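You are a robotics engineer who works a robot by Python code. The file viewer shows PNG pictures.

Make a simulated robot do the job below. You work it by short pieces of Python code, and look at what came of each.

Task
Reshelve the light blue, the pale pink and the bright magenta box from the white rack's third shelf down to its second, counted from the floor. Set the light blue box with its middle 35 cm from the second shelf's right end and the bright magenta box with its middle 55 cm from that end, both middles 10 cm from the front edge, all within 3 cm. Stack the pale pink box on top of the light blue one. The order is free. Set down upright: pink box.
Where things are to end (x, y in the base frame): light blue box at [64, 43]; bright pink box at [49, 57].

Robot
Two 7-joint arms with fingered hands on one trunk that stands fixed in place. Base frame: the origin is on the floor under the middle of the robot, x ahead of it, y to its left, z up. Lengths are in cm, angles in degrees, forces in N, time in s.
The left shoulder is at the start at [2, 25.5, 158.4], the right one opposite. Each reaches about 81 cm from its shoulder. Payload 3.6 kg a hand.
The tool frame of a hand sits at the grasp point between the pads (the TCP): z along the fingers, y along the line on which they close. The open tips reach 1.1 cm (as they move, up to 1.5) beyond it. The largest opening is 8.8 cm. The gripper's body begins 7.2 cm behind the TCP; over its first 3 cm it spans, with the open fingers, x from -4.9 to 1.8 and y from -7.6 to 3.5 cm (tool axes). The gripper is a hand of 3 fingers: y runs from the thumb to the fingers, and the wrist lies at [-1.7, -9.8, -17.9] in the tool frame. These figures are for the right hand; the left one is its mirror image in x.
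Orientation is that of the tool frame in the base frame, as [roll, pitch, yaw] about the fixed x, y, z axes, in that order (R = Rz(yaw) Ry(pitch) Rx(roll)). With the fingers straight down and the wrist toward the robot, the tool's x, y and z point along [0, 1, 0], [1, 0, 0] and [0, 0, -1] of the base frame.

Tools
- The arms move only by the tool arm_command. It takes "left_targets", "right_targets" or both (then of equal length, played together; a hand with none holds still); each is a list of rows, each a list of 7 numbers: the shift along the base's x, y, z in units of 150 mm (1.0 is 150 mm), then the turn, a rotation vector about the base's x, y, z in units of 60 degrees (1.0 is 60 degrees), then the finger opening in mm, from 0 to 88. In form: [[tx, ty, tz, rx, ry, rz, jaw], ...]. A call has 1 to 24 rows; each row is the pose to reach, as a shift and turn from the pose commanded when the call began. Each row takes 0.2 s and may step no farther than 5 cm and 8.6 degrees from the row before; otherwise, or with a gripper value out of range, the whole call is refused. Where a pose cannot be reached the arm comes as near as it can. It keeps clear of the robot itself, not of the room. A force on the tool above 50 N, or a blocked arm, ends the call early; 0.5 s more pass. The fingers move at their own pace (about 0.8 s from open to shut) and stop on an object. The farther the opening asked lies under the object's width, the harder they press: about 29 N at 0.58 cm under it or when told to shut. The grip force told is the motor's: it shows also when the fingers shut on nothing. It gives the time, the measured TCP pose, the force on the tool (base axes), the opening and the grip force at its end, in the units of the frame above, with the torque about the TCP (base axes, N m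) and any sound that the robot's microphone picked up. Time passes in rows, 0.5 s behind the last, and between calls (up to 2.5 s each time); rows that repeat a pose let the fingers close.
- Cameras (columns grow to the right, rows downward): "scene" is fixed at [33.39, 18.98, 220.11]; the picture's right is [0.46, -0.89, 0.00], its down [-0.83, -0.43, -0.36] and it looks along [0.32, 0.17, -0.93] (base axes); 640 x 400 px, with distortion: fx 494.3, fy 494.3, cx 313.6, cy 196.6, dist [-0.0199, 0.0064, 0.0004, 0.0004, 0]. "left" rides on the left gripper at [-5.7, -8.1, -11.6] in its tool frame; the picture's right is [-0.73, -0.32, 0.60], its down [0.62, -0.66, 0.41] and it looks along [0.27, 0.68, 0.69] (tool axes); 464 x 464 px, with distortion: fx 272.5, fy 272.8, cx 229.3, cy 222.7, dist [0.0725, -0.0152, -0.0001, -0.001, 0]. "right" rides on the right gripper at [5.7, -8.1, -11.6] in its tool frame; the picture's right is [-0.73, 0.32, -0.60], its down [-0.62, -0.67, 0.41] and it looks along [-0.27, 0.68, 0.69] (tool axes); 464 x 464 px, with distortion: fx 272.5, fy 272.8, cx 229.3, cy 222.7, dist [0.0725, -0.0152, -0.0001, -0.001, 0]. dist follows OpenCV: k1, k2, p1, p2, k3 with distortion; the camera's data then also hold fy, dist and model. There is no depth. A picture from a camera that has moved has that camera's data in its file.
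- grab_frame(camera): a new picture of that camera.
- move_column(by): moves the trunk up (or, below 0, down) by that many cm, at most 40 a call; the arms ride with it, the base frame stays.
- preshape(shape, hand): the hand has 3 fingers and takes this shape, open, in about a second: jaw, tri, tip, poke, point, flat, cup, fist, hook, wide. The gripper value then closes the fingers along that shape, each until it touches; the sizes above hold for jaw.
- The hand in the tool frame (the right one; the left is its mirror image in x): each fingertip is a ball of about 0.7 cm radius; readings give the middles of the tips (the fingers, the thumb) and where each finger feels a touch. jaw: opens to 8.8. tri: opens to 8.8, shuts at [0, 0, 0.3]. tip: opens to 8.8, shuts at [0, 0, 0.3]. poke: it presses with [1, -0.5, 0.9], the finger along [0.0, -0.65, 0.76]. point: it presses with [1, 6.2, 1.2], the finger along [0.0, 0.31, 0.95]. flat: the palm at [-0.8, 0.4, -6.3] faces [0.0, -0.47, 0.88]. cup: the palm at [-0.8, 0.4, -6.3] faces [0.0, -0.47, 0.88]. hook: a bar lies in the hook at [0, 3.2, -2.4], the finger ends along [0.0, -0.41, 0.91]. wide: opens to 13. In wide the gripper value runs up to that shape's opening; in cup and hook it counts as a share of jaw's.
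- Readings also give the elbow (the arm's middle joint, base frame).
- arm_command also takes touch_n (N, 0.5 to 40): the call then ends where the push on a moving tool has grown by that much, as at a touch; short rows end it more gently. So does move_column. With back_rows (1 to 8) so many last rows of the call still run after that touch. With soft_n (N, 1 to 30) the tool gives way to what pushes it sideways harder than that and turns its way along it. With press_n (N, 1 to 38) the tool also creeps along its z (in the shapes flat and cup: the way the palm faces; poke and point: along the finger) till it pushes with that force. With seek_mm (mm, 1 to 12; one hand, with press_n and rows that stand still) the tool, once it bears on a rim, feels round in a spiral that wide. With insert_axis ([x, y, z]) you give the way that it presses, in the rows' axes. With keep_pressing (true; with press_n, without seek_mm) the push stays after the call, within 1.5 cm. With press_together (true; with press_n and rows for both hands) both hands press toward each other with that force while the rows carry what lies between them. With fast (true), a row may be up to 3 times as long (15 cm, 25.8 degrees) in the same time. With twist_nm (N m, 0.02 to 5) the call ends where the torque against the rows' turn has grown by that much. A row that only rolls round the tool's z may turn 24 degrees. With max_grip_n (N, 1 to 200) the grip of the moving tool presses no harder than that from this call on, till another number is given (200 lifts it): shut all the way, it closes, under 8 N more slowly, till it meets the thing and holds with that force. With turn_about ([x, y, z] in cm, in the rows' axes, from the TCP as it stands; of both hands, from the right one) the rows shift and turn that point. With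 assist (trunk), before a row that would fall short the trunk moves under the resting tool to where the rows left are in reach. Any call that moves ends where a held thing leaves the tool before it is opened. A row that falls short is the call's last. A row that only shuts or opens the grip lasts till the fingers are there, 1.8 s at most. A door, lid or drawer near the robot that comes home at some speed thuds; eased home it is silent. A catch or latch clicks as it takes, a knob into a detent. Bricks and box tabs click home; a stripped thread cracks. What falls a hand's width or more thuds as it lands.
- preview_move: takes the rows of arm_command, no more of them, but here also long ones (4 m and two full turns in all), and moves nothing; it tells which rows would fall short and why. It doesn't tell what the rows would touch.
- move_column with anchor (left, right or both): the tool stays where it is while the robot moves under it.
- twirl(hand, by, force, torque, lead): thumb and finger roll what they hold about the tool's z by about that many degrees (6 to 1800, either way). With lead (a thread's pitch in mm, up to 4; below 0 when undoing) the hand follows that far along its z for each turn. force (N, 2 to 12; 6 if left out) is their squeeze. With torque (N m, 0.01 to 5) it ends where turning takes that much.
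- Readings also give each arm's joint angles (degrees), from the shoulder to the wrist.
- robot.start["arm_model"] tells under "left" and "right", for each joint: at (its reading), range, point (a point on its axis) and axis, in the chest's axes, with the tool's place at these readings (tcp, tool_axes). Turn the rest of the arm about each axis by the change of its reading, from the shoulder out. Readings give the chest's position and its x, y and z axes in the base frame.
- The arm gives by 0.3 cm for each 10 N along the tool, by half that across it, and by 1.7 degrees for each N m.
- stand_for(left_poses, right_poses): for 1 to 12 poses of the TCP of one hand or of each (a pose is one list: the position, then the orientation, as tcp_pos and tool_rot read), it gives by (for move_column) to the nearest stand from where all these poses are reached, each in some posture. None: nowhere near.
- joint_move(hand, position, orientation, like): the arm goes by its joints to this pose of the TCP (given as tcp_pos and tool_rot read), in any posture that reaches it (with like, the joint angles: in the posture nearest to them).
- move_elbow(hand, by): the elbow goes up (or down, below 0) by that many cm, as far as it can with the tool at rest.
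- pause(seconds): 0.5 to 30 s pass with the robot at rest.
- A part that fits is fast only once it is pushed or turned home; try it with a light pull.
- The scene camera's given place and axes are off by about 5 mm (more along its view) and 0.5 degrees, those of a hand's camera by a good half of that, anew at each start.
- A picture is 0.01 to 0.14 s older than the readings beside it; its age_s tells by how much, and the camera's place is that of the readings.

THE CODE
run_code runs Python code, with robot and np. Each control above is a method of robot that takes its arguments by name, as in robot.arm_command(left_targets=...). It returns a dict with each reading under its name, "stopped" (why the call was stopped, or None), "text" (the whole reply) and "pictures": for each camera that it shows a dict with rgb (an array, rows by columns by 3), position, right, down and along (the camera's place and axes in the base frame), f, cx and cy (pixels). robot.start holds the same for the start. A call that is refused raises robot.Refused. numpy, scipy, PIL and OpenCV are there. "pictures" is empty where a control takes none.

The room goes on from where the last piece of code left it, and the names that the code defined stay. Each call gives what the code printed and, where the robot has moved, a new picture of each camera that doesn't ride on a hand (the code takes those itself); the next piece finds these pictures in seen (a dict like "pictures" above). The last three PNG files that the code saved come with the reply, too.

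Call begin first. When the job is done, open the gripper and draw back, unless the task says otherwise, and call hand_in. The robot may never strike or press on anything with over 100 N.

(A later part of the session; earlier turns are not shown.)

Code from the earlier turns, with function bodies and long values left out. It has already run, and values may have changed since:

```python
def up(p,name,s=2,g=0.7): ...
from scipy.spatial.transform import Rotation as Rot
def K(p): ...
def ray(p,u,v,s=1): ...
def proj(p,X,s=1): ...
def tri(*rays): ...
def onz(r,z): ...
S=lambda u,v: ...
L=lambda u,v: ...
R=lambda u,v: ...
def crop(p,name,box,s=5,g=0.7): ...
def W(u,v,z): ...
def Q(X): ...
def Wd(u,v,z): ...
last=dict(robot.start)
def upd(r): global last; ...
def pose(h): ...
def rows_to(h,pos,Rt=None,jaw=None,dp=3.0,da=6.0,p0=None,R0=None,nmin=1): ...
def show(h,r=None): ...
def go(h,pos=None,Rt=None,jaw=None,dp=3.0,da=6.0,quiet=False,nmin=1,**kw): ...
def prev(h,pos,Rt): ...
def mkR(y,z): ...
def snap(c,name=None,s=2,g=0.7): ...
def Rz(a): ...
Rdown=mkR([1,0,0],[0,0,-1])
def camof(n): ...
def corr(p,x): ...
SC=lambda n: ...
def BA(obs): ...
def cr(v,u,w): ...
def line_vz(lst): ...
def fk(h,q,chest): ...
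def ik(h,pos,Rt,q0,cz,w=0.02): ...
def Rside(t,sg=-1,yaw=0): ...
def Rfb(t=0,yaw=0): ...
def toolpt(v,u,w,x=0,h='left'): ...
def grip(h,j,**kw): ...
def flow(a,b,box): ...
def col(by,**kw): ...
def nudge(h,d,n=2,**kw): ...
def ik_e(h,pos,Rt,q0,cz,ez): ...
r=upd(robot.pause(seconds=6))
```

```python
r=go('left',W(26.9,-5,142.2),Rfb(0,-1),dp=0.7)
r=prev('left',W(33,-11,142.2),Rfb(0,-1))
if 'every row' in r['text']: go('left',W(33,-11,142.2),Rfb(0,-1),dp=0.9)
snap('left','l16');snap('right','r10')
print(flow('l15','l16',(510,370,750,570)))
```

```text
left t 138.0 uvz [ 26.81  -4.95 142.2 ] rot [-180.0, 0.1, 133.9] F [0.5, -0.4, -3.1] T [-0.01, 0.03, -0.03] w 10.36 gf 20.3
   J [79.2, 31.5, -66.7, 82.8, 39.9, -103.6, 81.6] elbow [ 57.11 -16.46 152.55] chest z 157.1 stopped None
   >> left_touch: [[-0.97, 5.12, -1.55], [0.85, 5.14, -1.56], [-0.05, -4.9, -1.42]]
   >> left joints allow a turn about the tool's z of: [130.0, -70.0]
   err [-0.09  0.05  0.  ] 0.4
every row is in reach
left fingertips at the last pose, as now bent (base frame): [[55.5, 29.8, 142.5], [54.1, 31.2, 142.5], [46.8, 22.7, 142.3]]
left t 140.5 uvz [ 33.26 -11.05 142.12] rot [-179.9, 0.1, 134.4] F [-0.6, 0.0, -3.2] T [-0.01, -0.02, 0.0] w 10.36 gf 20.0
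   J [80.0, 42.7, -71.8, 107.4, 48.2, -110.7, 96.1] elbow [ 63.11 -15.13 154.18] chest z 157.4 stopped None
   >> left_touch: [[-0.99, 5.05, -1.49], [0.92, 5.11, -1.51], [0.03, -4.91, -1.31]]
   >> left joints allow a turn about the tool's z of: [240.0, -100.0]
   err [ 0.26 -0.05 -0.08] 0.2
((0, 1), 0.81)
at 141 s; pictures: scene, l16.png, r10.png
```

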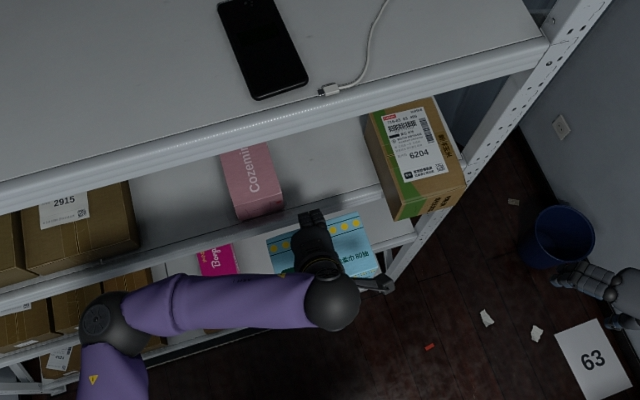

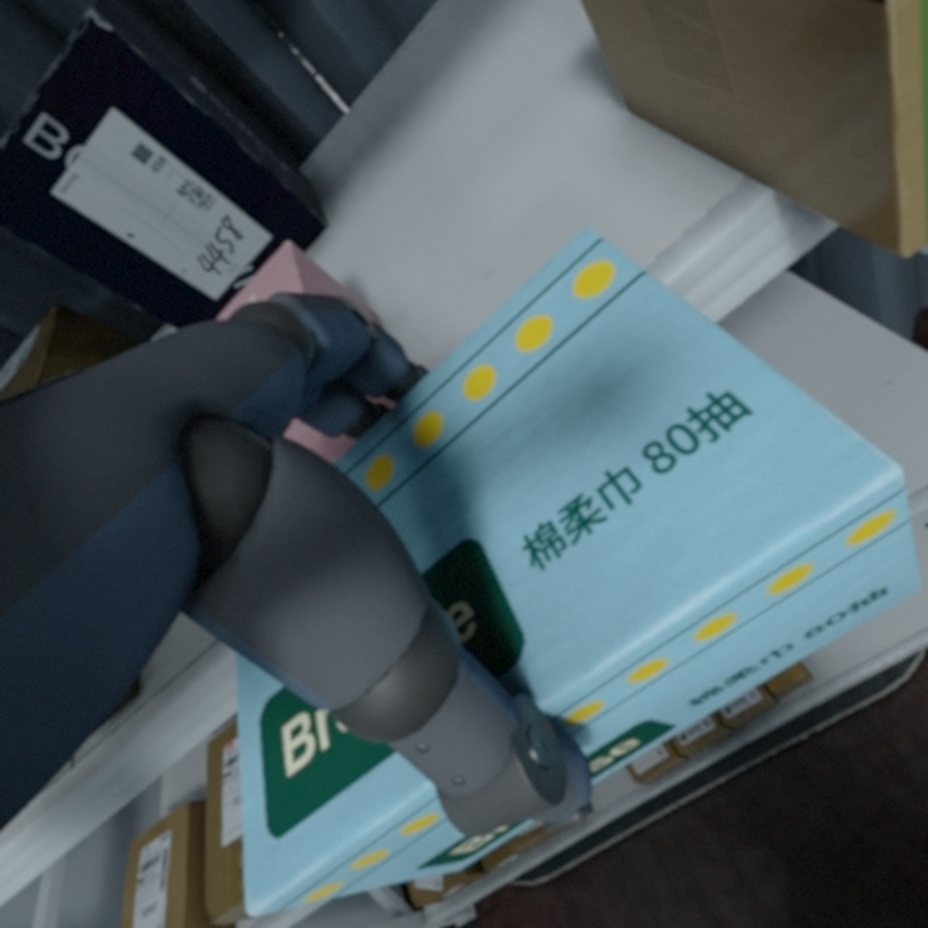

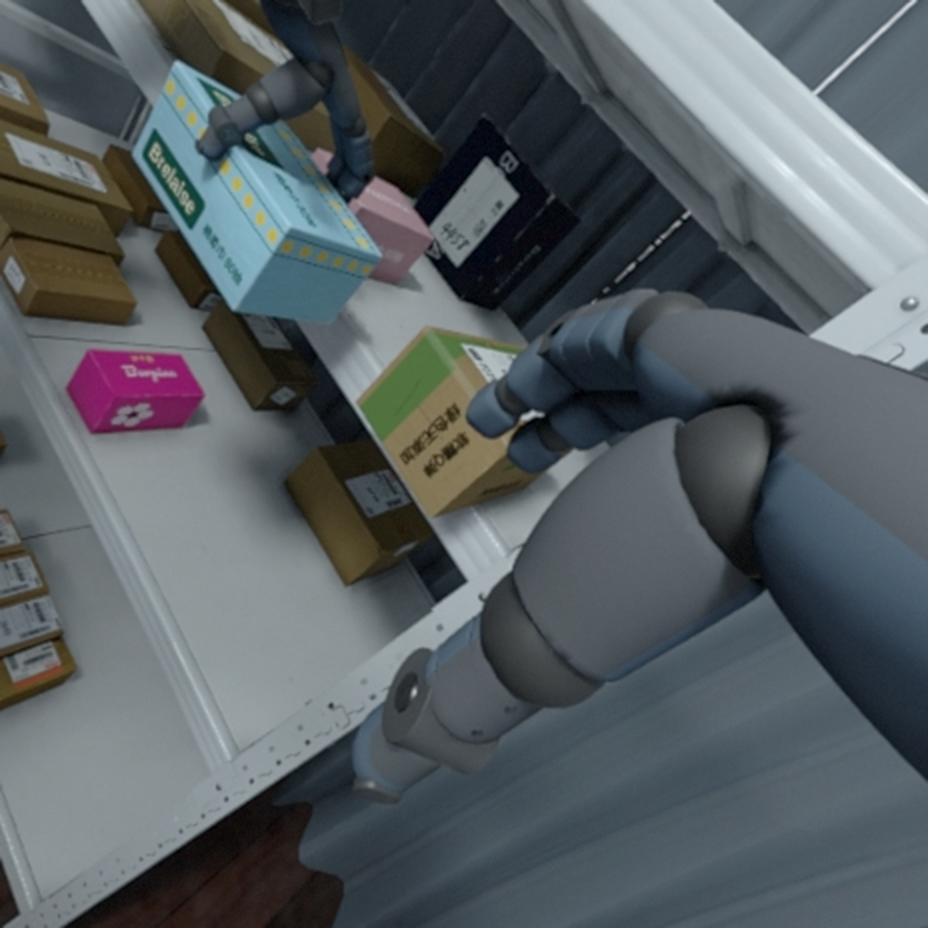

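```python
def ok(r): return not r['stopped'] and 'out of reach' not in r['text'] and 'short' not in r['text']
r=col(-14)
if ok(r): r=col(-14)
snap('left','l17');print(flow('l16','l17',(510,370,750,570)))
```

```text
left t 142.8 uvz [ 33.21 -11.11 128.22] rot [-180.0, 0.1, 134.4] F [0.6, 0.1, -1.7] T [0.01, -0.03, 0.02] w 10.35 gf 20.1
   J [73.7, 40.7, -62.4, 108.0, 42.8, -115.6, 91.7] elbow [ 62.05 -15.37 137.18] chest z 143.3 stopped None
   >> left_touch: [[-1.14, 5.08, -1.53], [0.91, 5.11, -1.55], [-0.05, -4.87, -1.25]]
right t 142.8 uvz [ -0.08 -30.12 136.27] rot [161.8, -0.2, 168.1] F [0.0, 0.0, 0.0] T [-0.02, -0.02, -0.04] w 8.77 gf 0.1
   J [75.2, 6.8, -16.2, 49.2, 70.6, -92.7, -52.9] elbow [  7.18 -62.41 137.52] chest z 143.3 stopped None
[0.79, 0.03, 143.3] [[0.9999, 0.0, -0.0119], [0.0, 1.0, -0.0005], [0.0119, 0.0005, 0.9999]] [-57.6, 18.1]
left t 145.1 uvz [ 33.33 -11.13 114.37] rot [-180.0, 0.1, 134.4] F [0.6, -0.7, -2.4] T [-0.01, 0.0, 0.04] w 10.41 gf 19.6
   J [77.8, 42.9, -65.0, 111.6, 45.8, -115.7, 95.1] elbow [ 62.21 -14.08 124.31] chest z 129.3 stopped None
   >> left_touch: [[-0.94, 5.05, -1.53], [0.87, 5.03, -1.41], [-0.01, -4.89, -1.34]]
right t 145.1 uvz [  0.11 -30.24 122.37] rot [161.8, -0.2, 168.1] F [-1.0, -0.1, -0.5] T [0.0, -0.01, 0.01] w 8.77 gf 0.1
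   J [73.5, 6.2, -12.1, 57.4, 67.4, -96.2, -49.4] elbow [  6.5  -61.51 121.77] chest z 129.3 stopped None
[2.2, 0.07, 129.3] [[0.9988, 0.0, -0.0498], [0.0, 1.0, -0.0005], [0.0498, 0.0005, 0.9988]] [-43.6, 32.1]
((-91, -83), 0.6)
at 145 s; pictures: scene, l17.png
```

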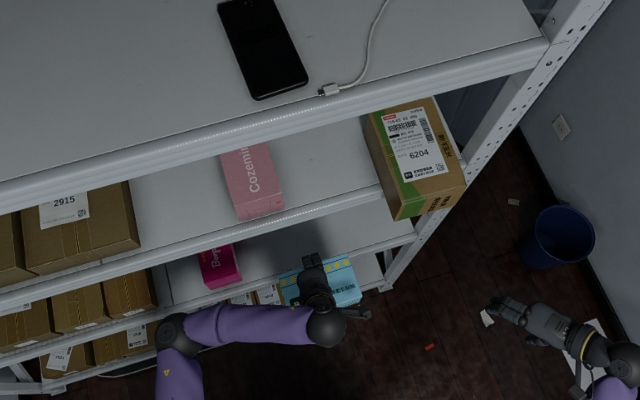

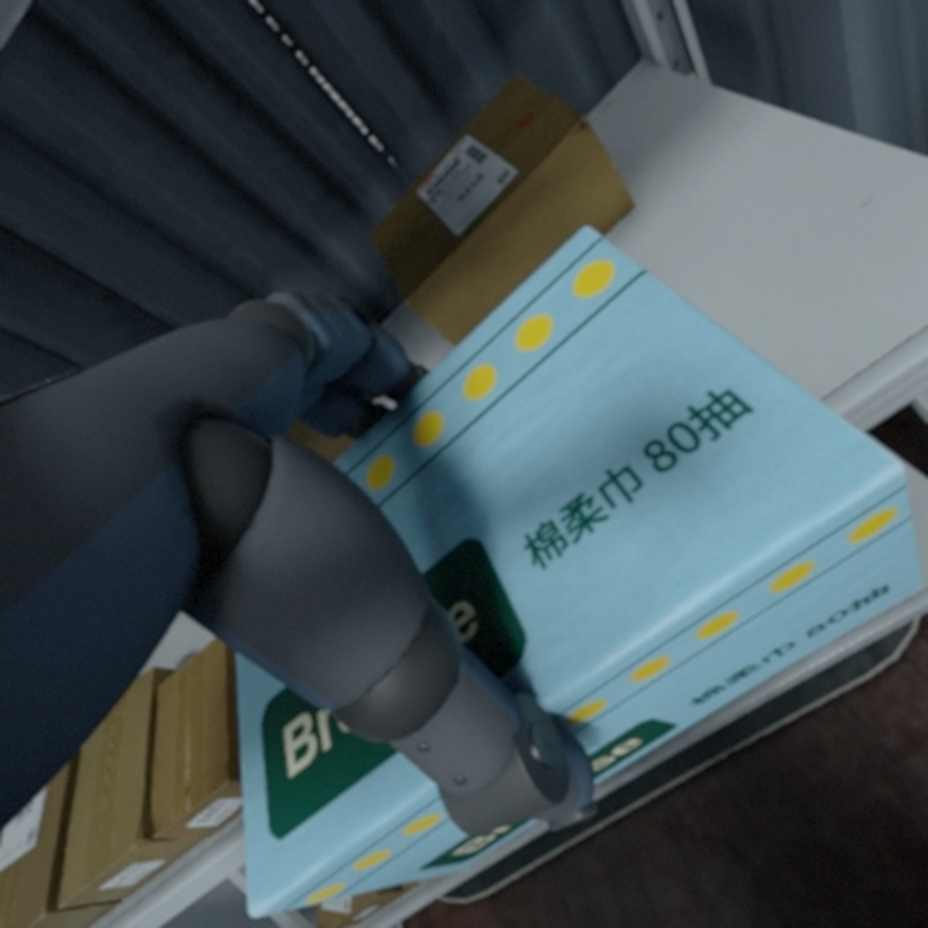

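```python
go('left',W(34.5,-4,112),Rfb(0,-0.5),dp=0.9)
r=col(-15)
snap('left','l17')
prev('left',W(35.4,9.6,94.3),Rfb(0,0))
```

```text
left t 147.9 uvz [ 34.34  -3.84 111.9 ] rot [-179.8, 0.0, 135.0] F [0.3, 1.0, -2.9] T [0.0, 0.0, 0.0] w 10.4 gf 20.3
   J [80.9, 48.6, -72.7, 101.4, 46.4, -101.2, 89.0] elbow [ 64.96 -13.6  125.45] chest z 129.34 stopped None
   >> left_touch: [[-1.03, 5.13, -1.5], [0.91, 5.08, -1.49], [0.02, -4.91, -1.27]]
   >> left joints allow a turn about the tool's z of: [170.0, -110.0]
   err [-0.16  0.16 -0.1 ] 0.3
left t 150.4 uvz [34.46 -3.89 97.08] rot [-179.9, 0.1, 135.0] F [0.6, -0.6, -2.5] T [-0.01, 0.05, -0.01] w 10.4 gf 19.6
   J [64.5, 44.2, -44.0, 110.7, 32.1, -115.4, 78.9] elbow [ 62.61 -13.07 103.07] chest z 114.62 stopped None
   >> left_touch: [[-1.04, 5.13, -1.5], [0.91, 5.12, -1.51], [0.01, -4.88, -1.29]]
right t 150.4 uvz [ -0.   -30.27 107.43] rot [161.9, 0.1, 167.9] F [-0.2, -0.2, -0.7] T [0.0, -0.01, -0.03] w 8.77 gf 0.0
   J [72.4, 8.9, -13.2, 72.5, 70.4, -98.0, -41.1] elbow [  3.77 -61.   103.55] chest z 114.62 stopped None
[5.86, 0.12, 114.62] [[0.9896, -0.0001, -0.1435], [0.0, 1.0, -0.0006], [0.1435, 0.0006, 0.9896]] [-28.6, 47.1]
every row is in reach
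left fingertips at the last pose, as now bent (base frame): [[68.5, 46.0, 94.3], [67.1, 47.4, 94.2], [59.9, 38.7, 94.2]]
at 150 s; pictures: scene, l17.png
```

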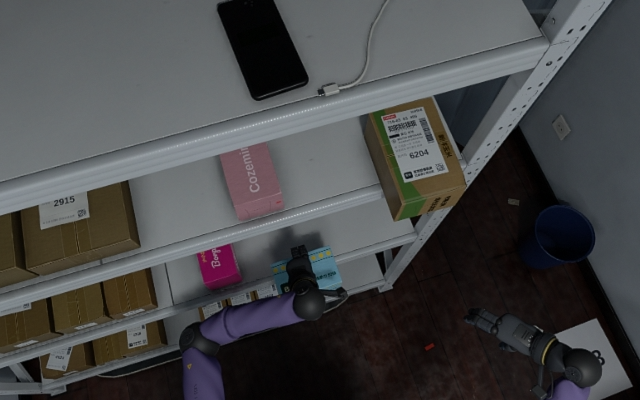

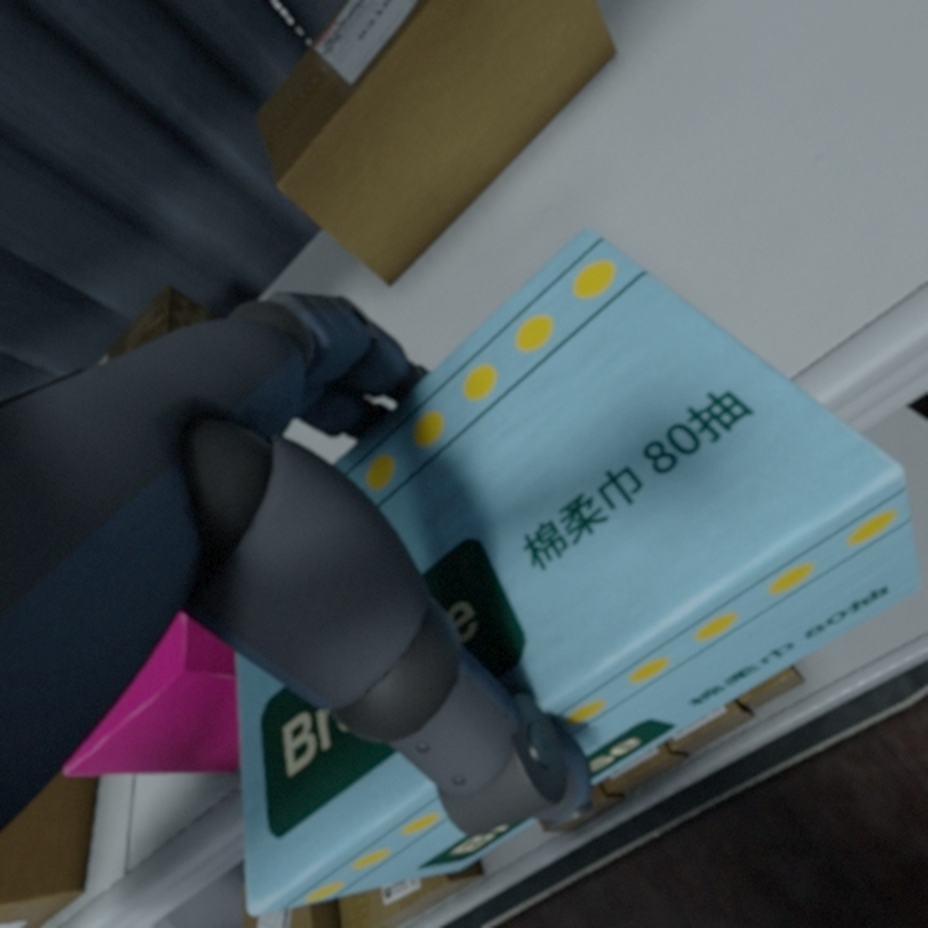

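```python
r=go('left',W(35.5,9.6,94.3),Rfb(0,0),dp=0.9)
if ok(r):
    go('left',W(35.5,9.6,93.5),Rfb(0,0),dp=0.4)
    r=go('left',W(35.5,9.6,91.3),Rfb(0,0),dp=0.15,touch_n=3.5)
    r=upd(robot.pause(seconds=1));show('left',r)
snap('left','l18');snap('right','r11')
```

```text
left t 154.0 uvz [35.31  9.55 94.08] rot [179.9, 0.1, 134.8] F [0.3, -0.6, -2.4] T [0.0, 0.0, -0.03] w 10.4 gf 19.7
   J [69.0, 45.8, -46.6, 82.5, 31.8, -92.4, 64.0] elbow [ 62.86 -12.05 104.66] chest z 114.4 stopped None
   >> left_touch: [[-1.05, 5.06, -1.51], [0.85, 5.16, -1.52], [-0.02, -4.9, -1.37]]
   >> left joints allow a turn about the tool's z of: [110.0, -70.0]
   err [-0.19 -0.05 -0.22] 0.5
left t 154.6 uvz [35.45  9.49 93.44] rot [-180.0, 0.1, 135.4] F [0.4, -0.6, -2.6] T [0.01, 0.0, -0.02] w 10.4 gf 19.8
   J [68.2, 46.0, -46.5, 82.7, 31.5, -92.1, 64.7] elbow [ 63.19 -12.69 104.37] chest z 114.4 stopped None
   >> left_touch: [[-0.94, 5.06, -1.48], [0.87, 5.04, -1.45], [-0.01, -4.91, -1.27]]
   >> left joints allow a turn about the tool's z of: [110.0, -70.0]
   err [-0.05 -0.11 -0.06] 0.1
left t 157.7 uvz [35.48  9.68 92.06] rot [-179.6, -0.1, 135.3] F [0.0, -0.5, -2.1] T [0.0, 0.01, 0.0] w 10.41 gf 19.3
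   J [67.9, 46.1, -48.2, 81.5, 31.9, -90.2, 65.5] elbow [ 63.03 -12.46 104.3 ] chest z 114.41 stopped stopped in row 13 (left hand): the force on the tool changed by as much as was asked; the commanded pose now lies on the row's line, as far along as the tool got
   >> left_touch: [[-1.01, 5.08, -1.54], [0.85, 5.17, -1.43], [0.02, -4.87, -1.33]]
   >> left joints allow a turn about the tool's z of: [110.0, -70.0]
   >> stopped in row 13 (left hand): the force on the tool changed by as much as was asked; the commanded pose now lies on the row's line, as far along as the tool got
   err [-0.02  0.08  0.76] 0.4
left t 158.7 uvz [35.47  9.72 92.05] rot [-179.6, -0.1, 135.3] F [-1.4, -0.4, -0.6] T [-0.11, 0.02, -0.02] w 10.41 gf 19.9
   J [67.9, 46.0, -48.2, 81.3, 31.9, -90.1, 65.4] elbow [ 63.01 -12.39 104.43] chest z 114.41 stopped None
   >> left_mean force: [-0.45, -0.01, -0.85]
   >> left_touch: [[-0.98, 5.13, -1.51], [0.84, 5.13, -1.54], [-0.04, -4.89, -1.32]]
   >> right_mean force: [0.01, 0.04, 0.06]
at 159 s; pictures: scene, l18.png, r11.png
```

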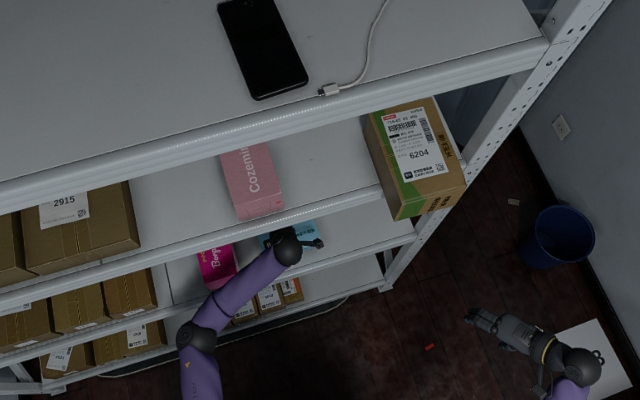

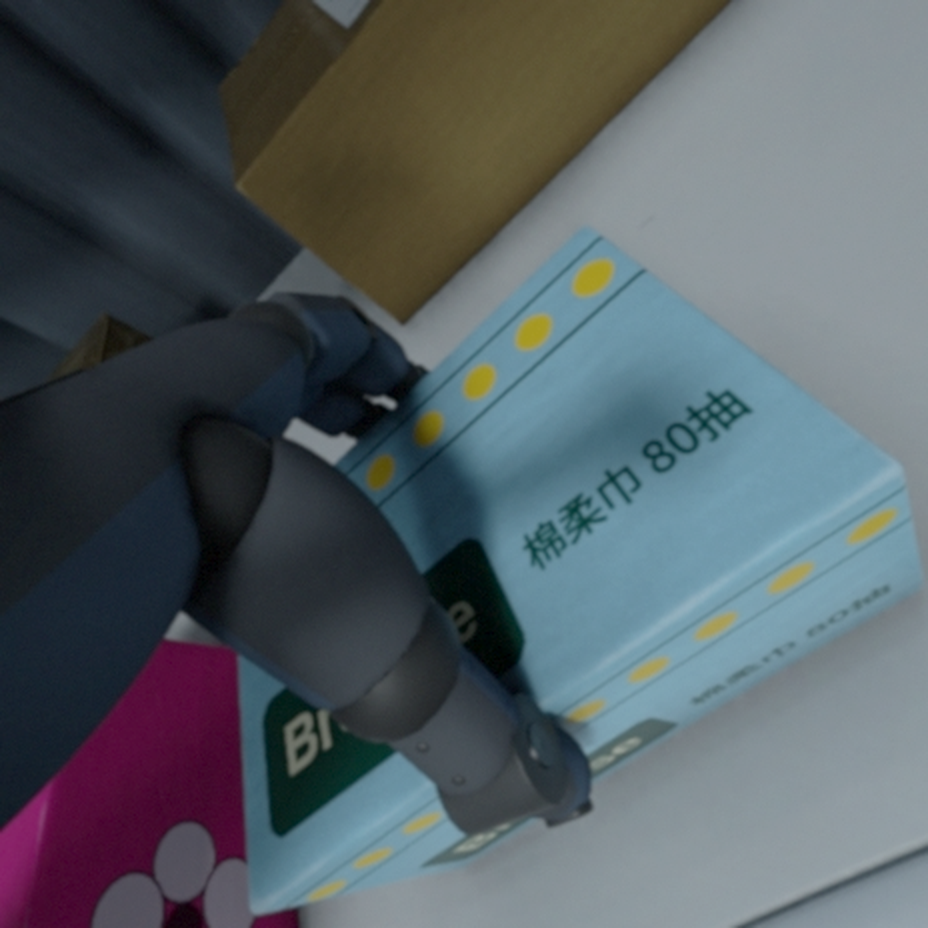

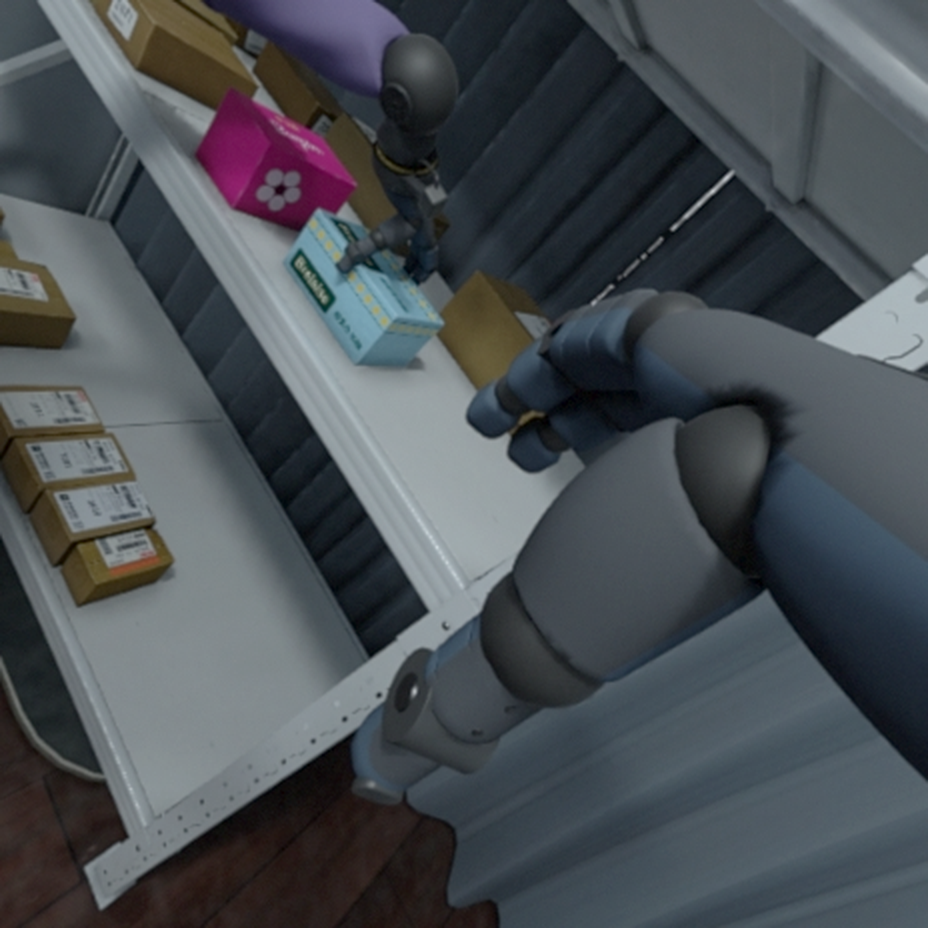

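```python
nudge('left',[0,0,-0.1])
grip('left',112)
grip('left',130)
r=go('left',W(35.5,9.4,98),Rfb(0,0),dp=0.8)
snap('left','l19');snap('right','r11')
prev('left',W(40,-11,103),Rside(10))
```

```text
left t 159.8 uvz [35.45  9.67 92.04] rot [-179.6, -0.1, 135.3] F [1.3, 0.2, 1.2] T [-0.11, 0.12, 0.02] w 10.42 gf 20.2
   J [67.9, 46.0, -48.1, 81.4, 31.9, -90.2, 65.5] elbow [ 63.01 -12.39 104.43] chest z 114.41 stopped None
   >> left_mean force: [1.86, -0.01, 1.13]
   >> left_touch: [[-0.99, 5.06, -1.48], [0.87, 5.08, -1.5], [0.01, -4.93, -1.3]]
   >> right_mean force: [0.11, 0.12, -0.02]
   >> left joints allow a turn about the tool's z of: [110.0, -70.0]
left t 162.2 uvz [35.47  9.67 92.05] rot [-179.5, -0.1, 135.3] F [-0.2, 0.4, 0.1] T [0.03, 0.04, 0.05] w 11.14 gf 0.1
   J [67.9, 46.0, -48.1, 81.3, 32.0, -90.2, 65.4] elbow [ 63.01 -12.39 104.43] chest z 114.41 stopped None
   >> left_mean force: [-0.2, -0.07, -0.12]
   >> right_mean force: [-0.2, 0.02, -0.01]
   >> left joints allow a turn about the tool's z of: [110.0, -70.0]
[[-1.0, 6.37, -0.28], [1.03, 6.21, -0.23], [0.0, -6.29, -0.64]]
left t 163.7 uvz [35.46  9.66 92.06] rot [-179.5, -0.1, 135.3] F [-1.5, -0.5, 0.6] T [0.0, -0.03, 0.02] w 12.95 gf 0.1
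   J [67.9, 46.0, -48.1, 81.3, 32.0, -90.2, 65.4] elbow [ 63.01 -12.39 104.43] chest z 114.41 stopped None
   >> left_mean force: [0.02, -0.05, -0.14]
   >> right_mean force: [0.05, -0.07, -0.05]
   >> left joints allow a turn about the tool's z of: [110.0, -70.0]
[[-0.99, 7.15, -1.15], [1.01, 7.21, -1.11], [-0.02, -7.22, -1.29]]
left t 165.7 uvz [35.57  9.54 97.94] rot [179.6, -0.3, 135.4] F [0.4, 0.3, -0.6] T [-0.05, 0.04, -0.01] w 12.95 gf 0.2
   J [73.3, 45.9, -46.4, 83.3, 32.8, -97.0, 62.7] elbow [ 62.38 -11.64 106.39] chest z 114.41 stopped None
   >> left joints allow a turn about the tool's z of: [110.0, -70.0]
   err [ 0.07  0.14 -0.06] 0.5
every row is in reach
left fingertips at the last pose, as now bent (base frame): [[50.1, 25.4, 103.9], [51.5, 26.8, 104.2], [40.5, 36.2, 104.2]]
at 166 s; pictures: scene, l19.png, r11.png
```

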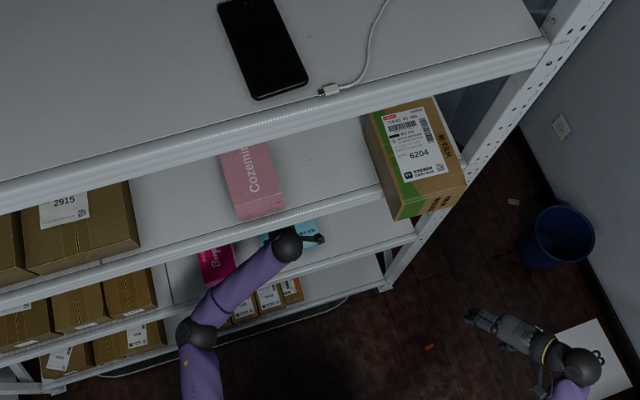

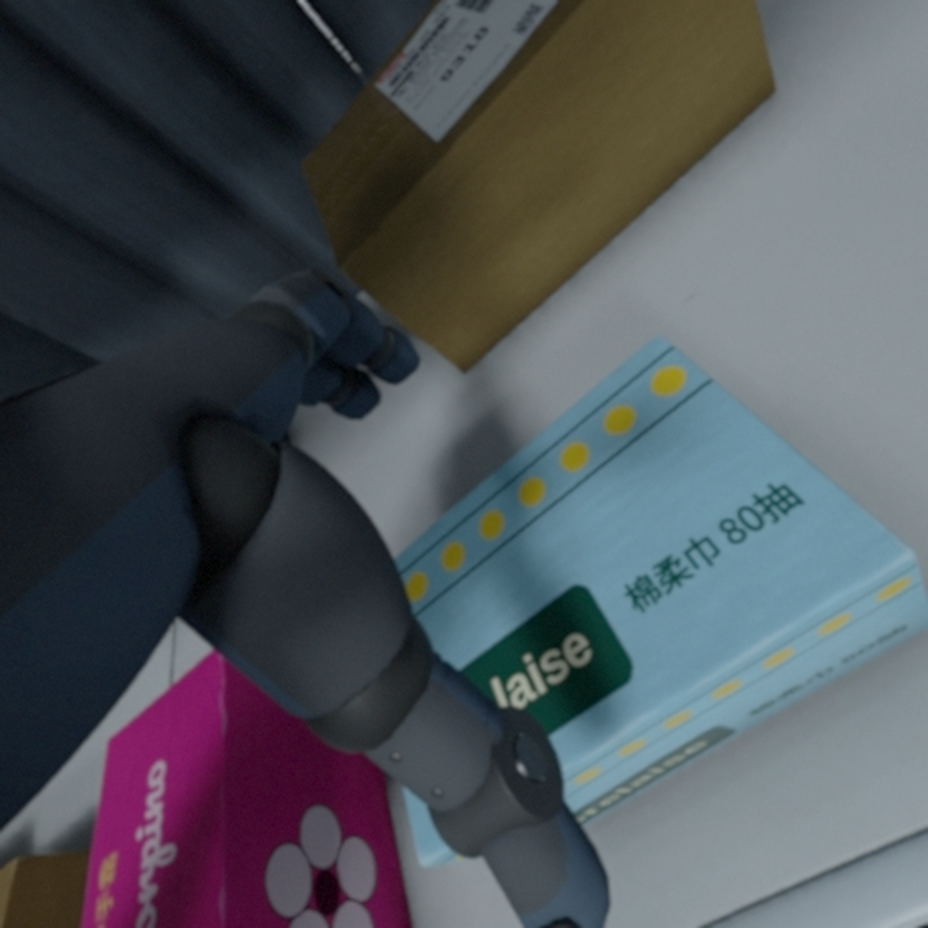

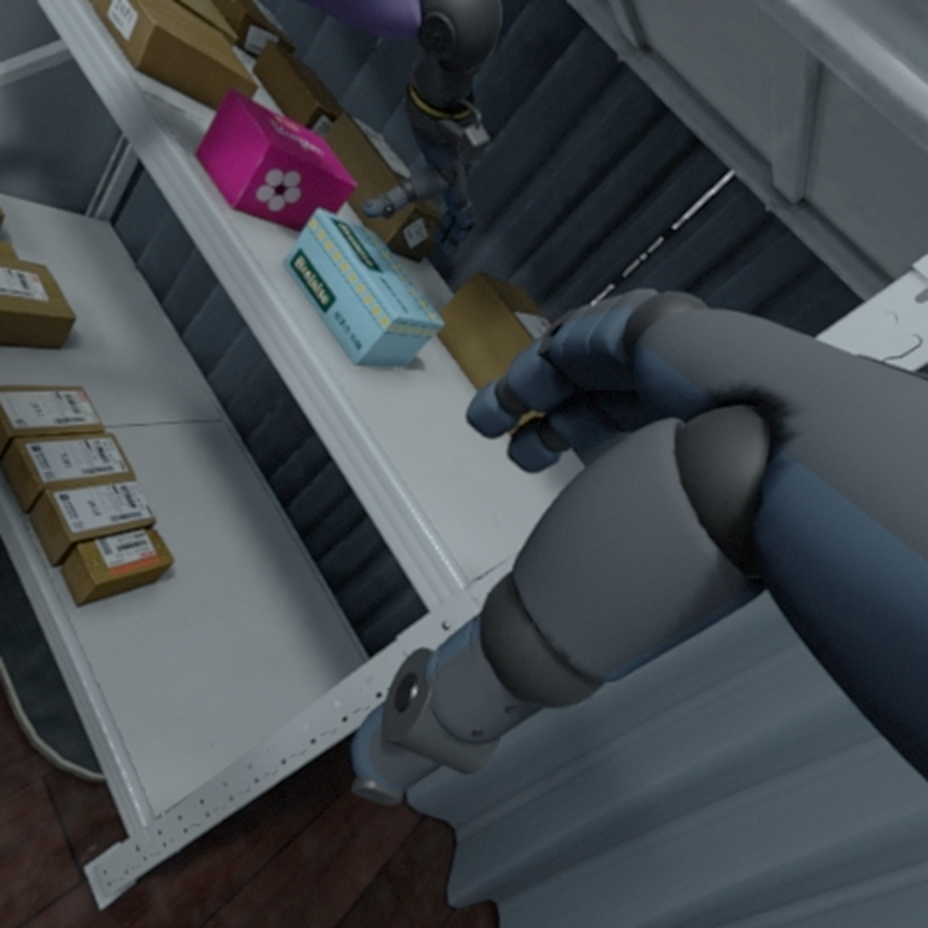

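```python
print('bottom',[Q(onz(cr('r11',*uv),85.7)) for uv in [(285,262),(355,364),(408,365)]])
print('top',[Q(onz(cr('l19',*uv),93.4)) for uv in [(662,336),(912,553),(420,866)]])
r=go('left',W(38,-12,102),Rside(10),dp=1.5,da=5)
if ok(r): r=col(22)
```

```text
bottom [array([43.25,  5.12, 85.7 ]), array([27.51,  5.17, 85.7 ]), array([27.89, 15.79, 85.7 ])]
top [array([27.43, 15.07, 93.4 ]), array([27.23,  5.37, 93.4 ]), array([43.22,  4.9 , 93.4 ])]
left t 169.9 uvz [ 37.87 -12.1  102.01] rot [179.9, -9.8, 45.5] F [0.6, -1.5, -0.2] T [0.02, -0.01, 0.01] w 12.95 gf 0.0
   J [63.9, 68.7, -37.7, 125.6, 79.1, -76.8, 2.8] elbow [ 74.51 -13.49 108.82] chest z 114.48 stopped None
   >> left joints allow a turn about the tool's z of: [190.0, -160.0]
   err [-0.13 -0.1   0.01] 0.3
left t 173.3 uvz [ 37.94 -12.03 123.89] rot [179.9, -10.0, 45.5] F [-0.5, -0.5, -0.3] T [0.02, -0.01, -0.01] w 12.95 gf 0.0
   J [56.8, 59.1, -34.9, 115.7, 74.5, -81.8, -2.9] elbow [ 73.49 -15.98 128.31] chest z 136.22 stopped None
right t 173.3 uvz [  0.05 -30.22 129.02] rot [161.9, 0.0, 167.9] F [0.3, -0.6, 0.1] T [-0.01, 0.02, 0.01] w 8.77 gf 0.0
   J [74.5, 6.6, -14.6, 52.0, 69.3, -93.9, -51.8] elbow [  6.71 -62.18 129.95] chest z 136.22 stopped None
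[1.49, 0.08, 136.22] [[0.9997, 0.0, -0.0258], [0.0, 1.0, -0.0007], [0.0258, 0.0007, 0.9997]] [-50.7, 25.0]
at 173 s; pictures: scene
```

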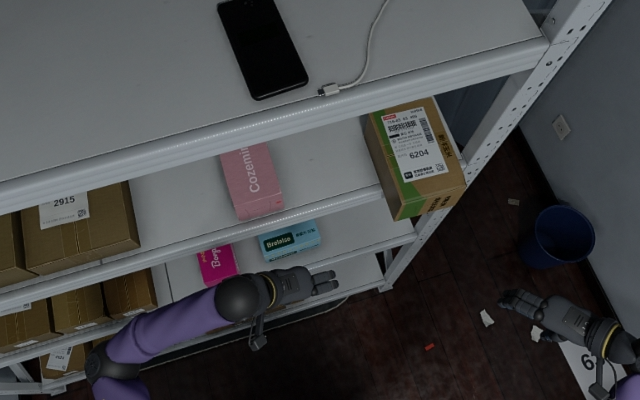

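```python
r=col(17)
r=go('left',W(40.65,-5,141),Rside(10),dp=1.5)
go('right',W(12,-26,146),Rz(72)*Rot.from_euler('y',-25,degrees=True)*Rdown)
snap('left','l20');snap('right','r12')
prev('left',W(40.65,8.5,140.8),Rside(10))
```

```text
left t 176.0 uvz [ 37.93 -11.91 140.91] rot [179.9, -10.0, 45.6] F [0.6, -0.1, 0.1] T [0.02, -0.01, -0.01] w 12.95 gf 0.0
   J [53.8, 56.1, -31.8, 113.9, 72.6, -84.1, -4.6] elbow [ 73.19 -16.64 144.21] chest z 153.32 stopped None
right t 176.0 uvz [ -0.08 -30.06 146.15] rot [162.0, -0.1, 167.9] F [0.5, -0.1, 0.0] T [-0.02, 0.01, 0.01] w 8.77 gf 0.0
   J [74.7, 4.3, -10.5, 47.5, 64.8, -94.7, -54.9] elbow [  7.92 -61.97 147.89] chest z 153.32 stopped None
[0.47, 0.18, 153.32] [[1.0, 0.0, -0.0047], [0.0, 1.0, -0.0008], [0.0047, 0.0008, 1.0]] [-67.7, 8.0]
left t 177.4 uvz [ 40.83  -5.07 141.14] rot [179.9, -9.7, 45.0] F [0.8, 0.5, 0.6] T [0.01, 0.03, -0.03] w 12.95 gf 0.0
   J [53.9, 58.9, -29.2, 101.1, 78.0, -82.3, -19.1] elbow [ 74.23 -16.39 144.9 ] chest z 153.33 stopped None
   >> left joints allow a turn about the tool's z of: [150.0, -180.0]
   err [ 0.18 -0.07  0.14] 0.4
right t 178.9 uvz [ 12.   -26.06 146.06] rot [154.8, 0.1, 162.2] F [-0.4, 0.1, 0.1] T [-0.01, 0.0, -0.04] w 8.77 gf 0.0
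   J [64.8, 9.6, -34.0, 77.8, 75.5, -71.9, -27.2] elbow [  7.95 -64.23 142.35] chest z 153.58 stopped None
   >> right joints allow a turn about the tool's z of: [180.0, -50.0]
   err [ 0.   -0.06  0.06] 0.3
every row is in reach
left fingertips at the last pose, as now bent (base frame): [[63.3, 39.6, 141.7], [64.7, 41.0, 142.1], [53.7, 50.4, 142.1]]
at 179 s; pictures: scene, l20.png, r12.png
```

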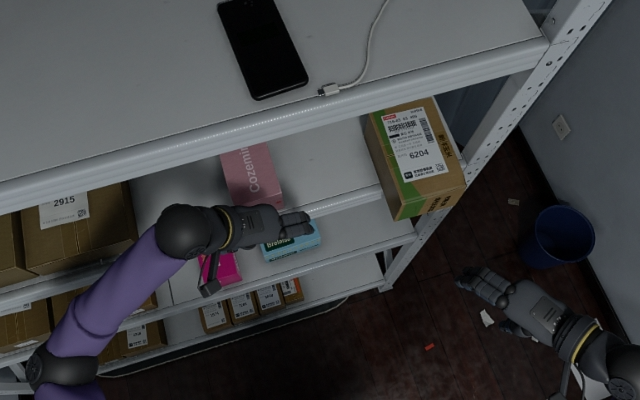

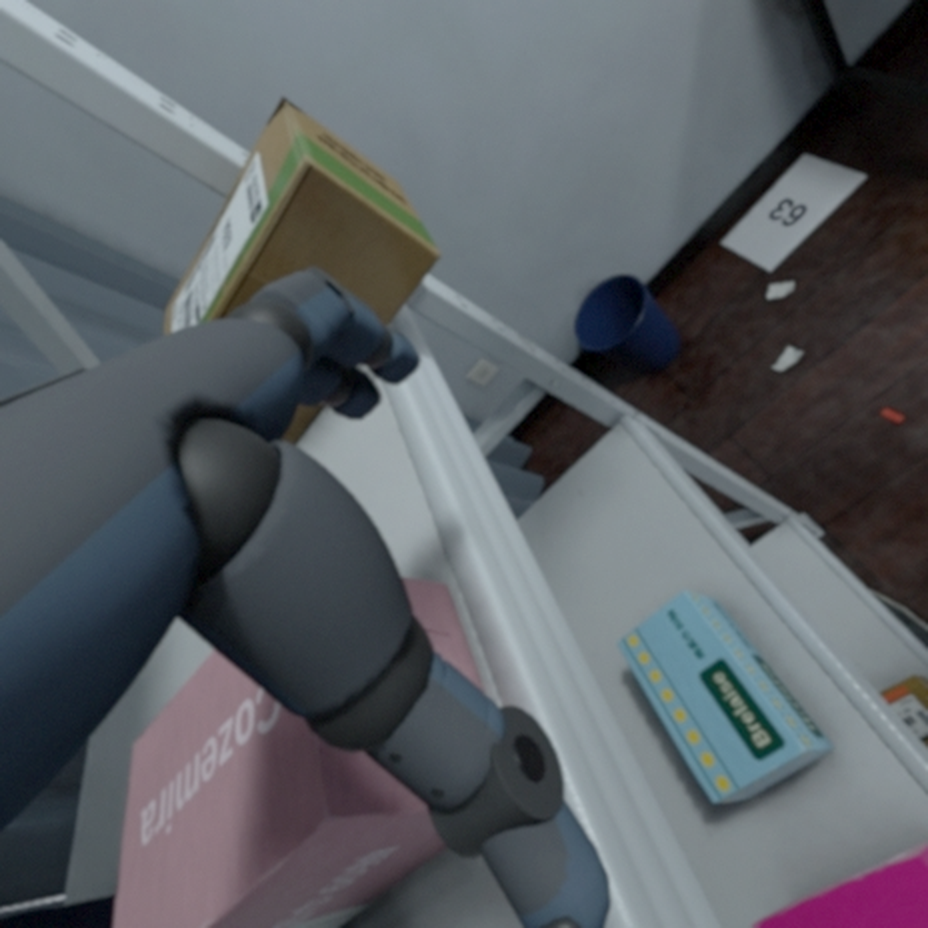

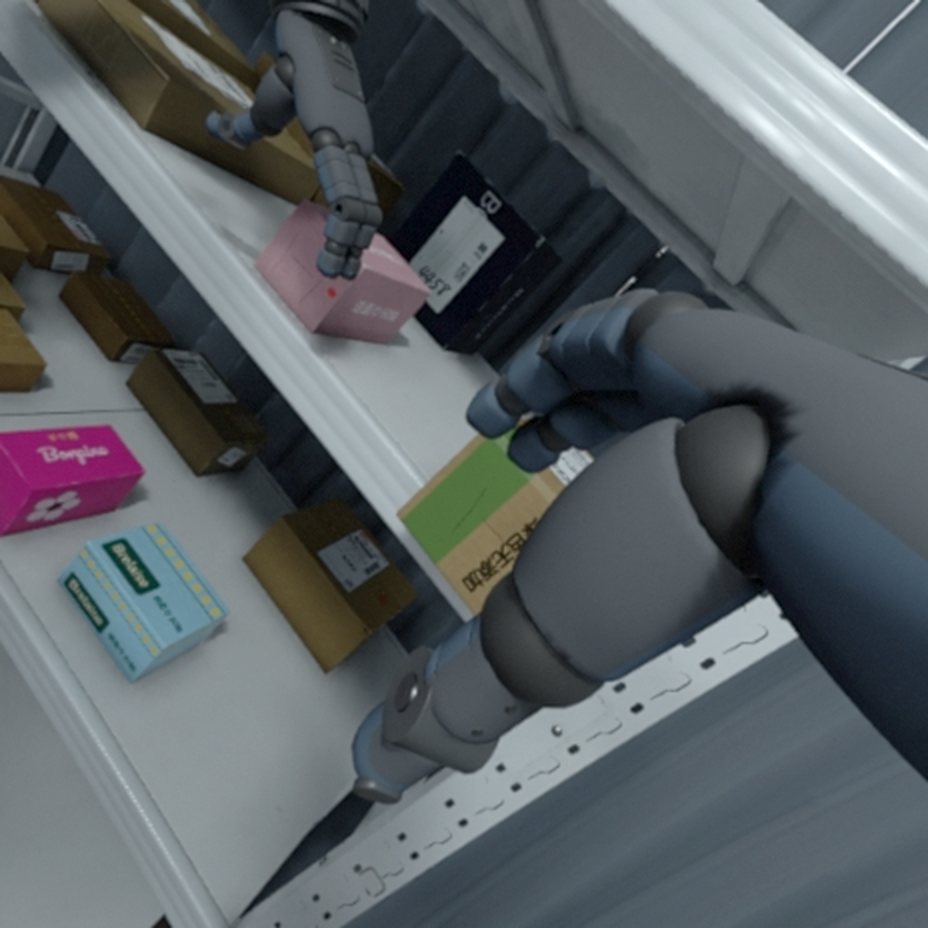

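```python
r=go('left',W(40.65,8.5,140.8),Rside(10),dp=1.0,touch_n=3)
if ok(r): r=go('left',W(40.65,8.5,139.9),Rside(10),dp=0.3,touch_n=3)
snap('left','l21');snap('right','r12')
```

```text
left t 184.8 uvz [ 40.64   8.5  140.76] rot [179.9, -9.7, 45.0] F [-0.5, 0.8, 0.2] T [-0.02, -0.05, -0.04] w 12.95 gf 0.1
   J [70.1, 46.7, -33.0, 58.2, 74.6, -83.5, -48.6] elbow [ 66.72 -15.24 148.3 ] chest z 153.46 stopped None
   >> left joints allow a turn about the tool's z of: [20.0, -170.0]
   err [-0.01  0.   -0.04] 0.4
left t 186.5 uvz [ 40.57   8.37 140.03] rot [-179.8, -10.3, 45.6] F [0.4, -0.1, -0.8] T [0.0, -0.02, 0.02] w 12.95 gf 0.1
   J [68.5, 47.1, -33.0, 59.7, 74.1, -82.3, -47.8] elbow [ 66.83 -15.01 147.68] chest z 153.46 stopped None
   >> left joints allow a turn about the tool's z of: [20.0, -170.0]
   err [-0.08 -0.13  0.13] 0.5
at 187 s; pictures: scene, l21.png, r12.png
```

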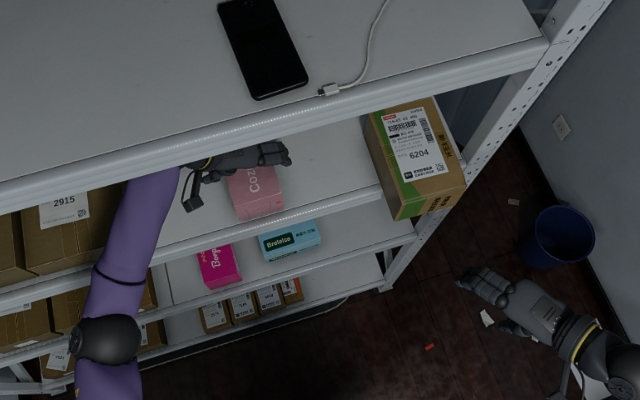

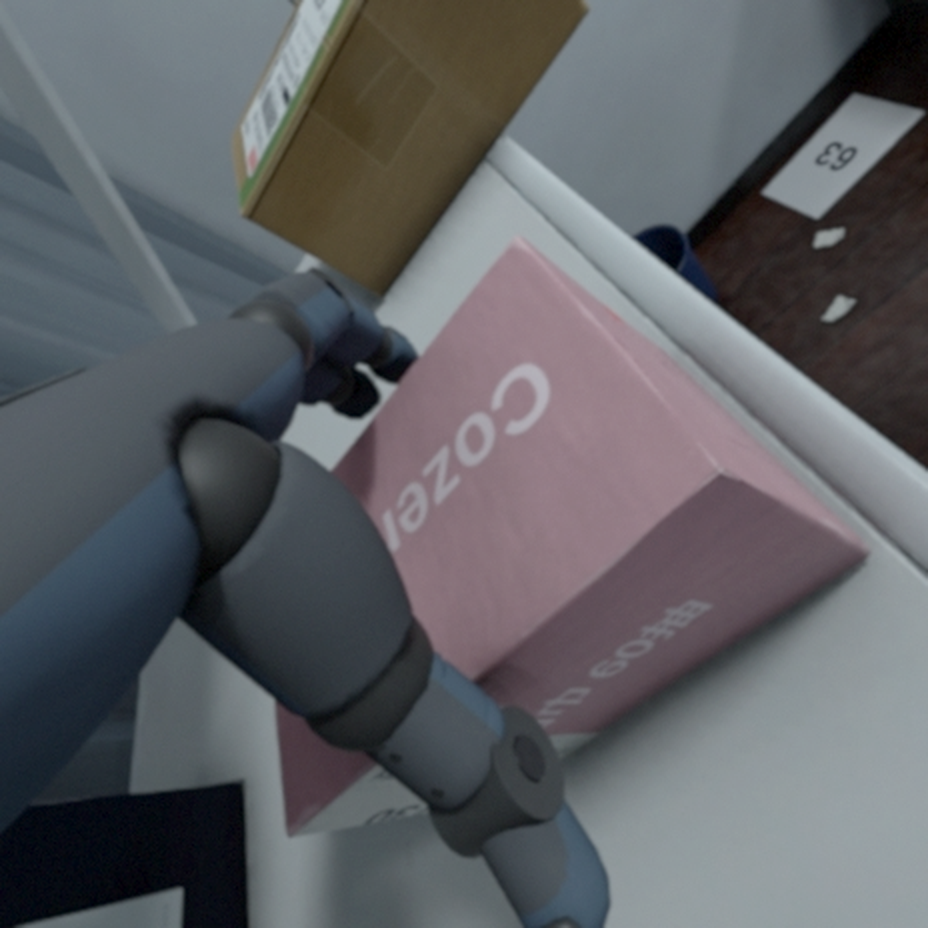

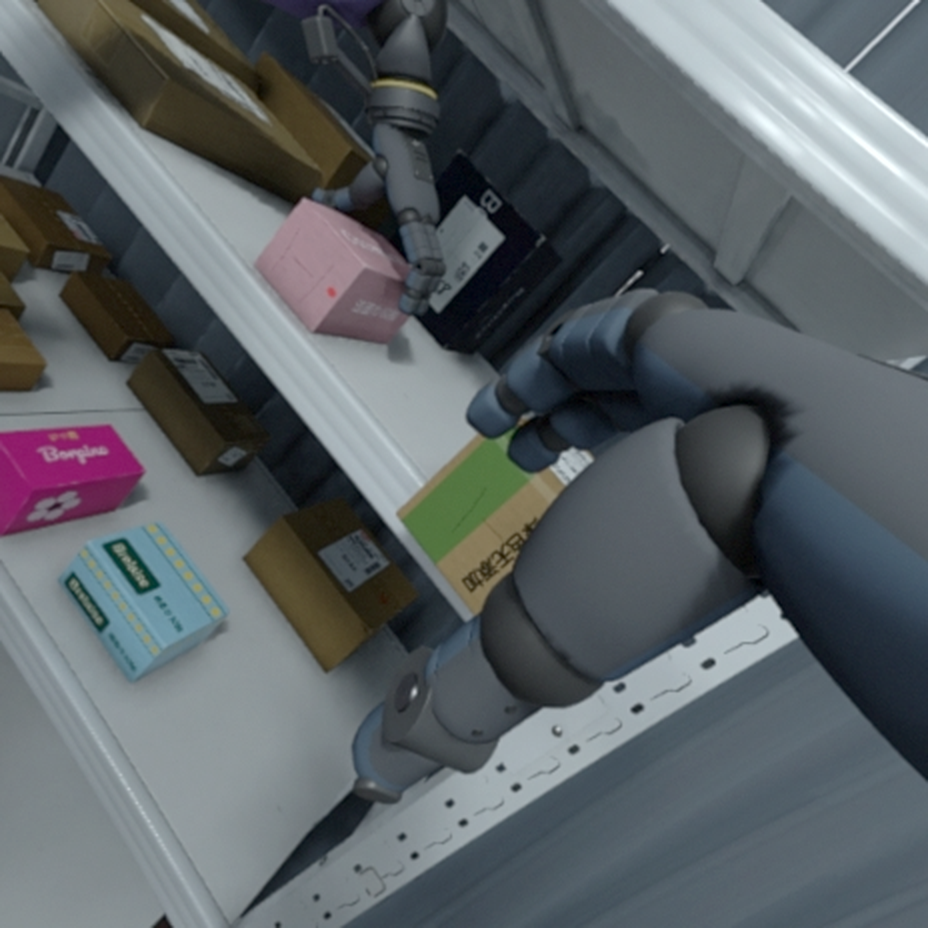

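```python
grip('left',98)
grip('left',50,max_grip_n=18)
r=upd(robot.pause(seconds=3));show('left',r);print(last['left_fingertips'])
snap('left','l22');pg=Q(pose('left')[0])
go('left',W(pg[0],pg[1],pg[2]+1.4),Rside(10),dp=0.35)
r=upd(robot.pause(seconds=3));show('left',r)
snap('left','l23')
r=upd(robot.pause(seconds=5));show('left',r)
snap('left','l24');snap('right','r13')
print(flow('l22','l23',(420,350,570,520)),flow('l23','l24',(420,350,570,520)))
```

```text
left t 188.7 uvz [ 40.58   8.38 140.03] rot [-179.8, -10.3, 45.6] F [1.0, -0.7, -0.5] T [-0.01, 0.02, 0.04] w 9.86 gf 0.1
   J [68.5, 47.1, -33.0, 59.7, 74.1, -82.3, -47.8] elbow [ 66.71 -15.5  147.76] chest z 153.46 stopped None
   >> left_mean force: [-0.03, -0.02, 0.04]
   >> right_mean force: [-0.03, -0.03, -0.01]
   >> left joints allow a turn about the tool's z of: [20.0, -170.0]
[[-1.0, 5.58, 0.08], [1.02, 5.57, 0.07], [0.05, -5.62, -0.19]]
left t 190.1 uvz [ 40.62   8.37 140.08] rot [-179.8, -10.3, 45.6] F [-0.1, 0.2, 2.2] T [0.01, -0.05, -0.03] w 8.25 gf 18.2
   J [68.6, 47.1, -32.9, 59.6, 74.2, -82.3, -47.9] elbow [ 66.71 -15.5  147.76] chest z 153.46 stopped None
   >> left_mean force: [-0.28, 0.19, 0.5]
   >> left_touch: [[-0.96, 4.75, -1.39], [1.02, 4.72, -1.38], [-0.19, -3.98, -1.97]]
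   >> right_mean force: [-0.06, -0.05, 0.19]
   >> left joints allow a turn about the tool's z of: [20.0, -170.0]
[[-0.97, 5.26, 0.18], [1.06, 5.18, 0.21], [0.01, -4.88, 0.05]]
left t 193.1 uvz [ 40.64   8.4  140.05] rot [-179.9, -10.3, 45.7] F [0.5, 0.4, 1.4] T [-0.05, -0.07, 0.02] w 8.34 gf 18.1
   J [68.6, 47.1, -33.0, 59.7, 74.1, -82.3, -47.8] elbow [ 66.71 -15.5  147.76] chest z 153.46 stopped None
   >> left_mean force: [-0.8, 0.9, 1.59]
   >> left_touch: [[-0.98, 4.83, -1.67], [1.01, 4.78, -1.55], [-0.25, -3.88, -2.02]]
   >> right_mean force: [0.09, 0.0, -0.05]
[[-0.95, 5.33, 0.27], [1.03, 5.33, 0.16], [0.01, -4.96, 0.11]]
left t 194.6 uvz [ 40.69   8.42 141.44] rot [179.8, -10.2, 45.2] F [0.1, 0.3, -1.8] T [-0.01, 0.03, 0.01] w 8.32 gf 17.8
   J [70.5, 46.8, -32.8, 58.8, 74.4, -84.0, -48.2] elbow [ 66.48 -14.86 148.3 ] chest z 153.46 stopped None
   >> left_touch: [[-1.0, 4.68, -1.62], [0.96, 4.74, -1.51], [-0.22, -4.02, -1.95]]
   >> left joints allow a turn about the tool's z of: [20.0, -170.0]
   err [ 0.05  0.02 -0.01] 0.3
left t 197.6 uvz [ 40.7    8.43 141.4 ] rot [179.9, -10.1, 45.2] F [-1.0, 1.0, -2.9] T [0.01, 0.01, -0.04] w 8.29 gf 17.6
   J [70.4, 46.8, -32.8, 58.8, 74.4, -84.0, -48.2] elbow [ 66.67 -15.1  148.3 ] chest z 153.45 stopped None
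   >> left_mean force: [0.18, 0.11, -2.08]
   >> left_touch: [[-1.04, 4.78, -1.57], [0.98, 4.75, -1.47], [-0.21, -4.05, -1.98]]
   >> right_mean force: [-0.02, -0.09, 0.15]
left t 202.6 uvz [ 40.7    8.43 141.4 ] rot [179.9, -10.1, 45.2] F [0.0, -0.6, -3.2] T [0.0, -0.01, 0.03] w 8.3 gf 17.9
   J [70.4, 46.8, -32.8, 58.8, 74.4, -84.0, -48.2] elbow [ 66.67 -15.1  148.3 ] chest z 153.45 stopped None
   >> left_mean force: [0.02, -0.15, -2.0]
   >> left_touch: [[-0.95, 4.64, -1.64], [0.99, 4.75, -1.35], [-0.2, -3.93, -2.0]]
   >> right_mean force: [0.04, -0.04, 0.0]
((1, 0), 0.99) ((0, 0), 1.0)
at 203 s; pictures: scene, l23.png, l24.png, r13.png
```

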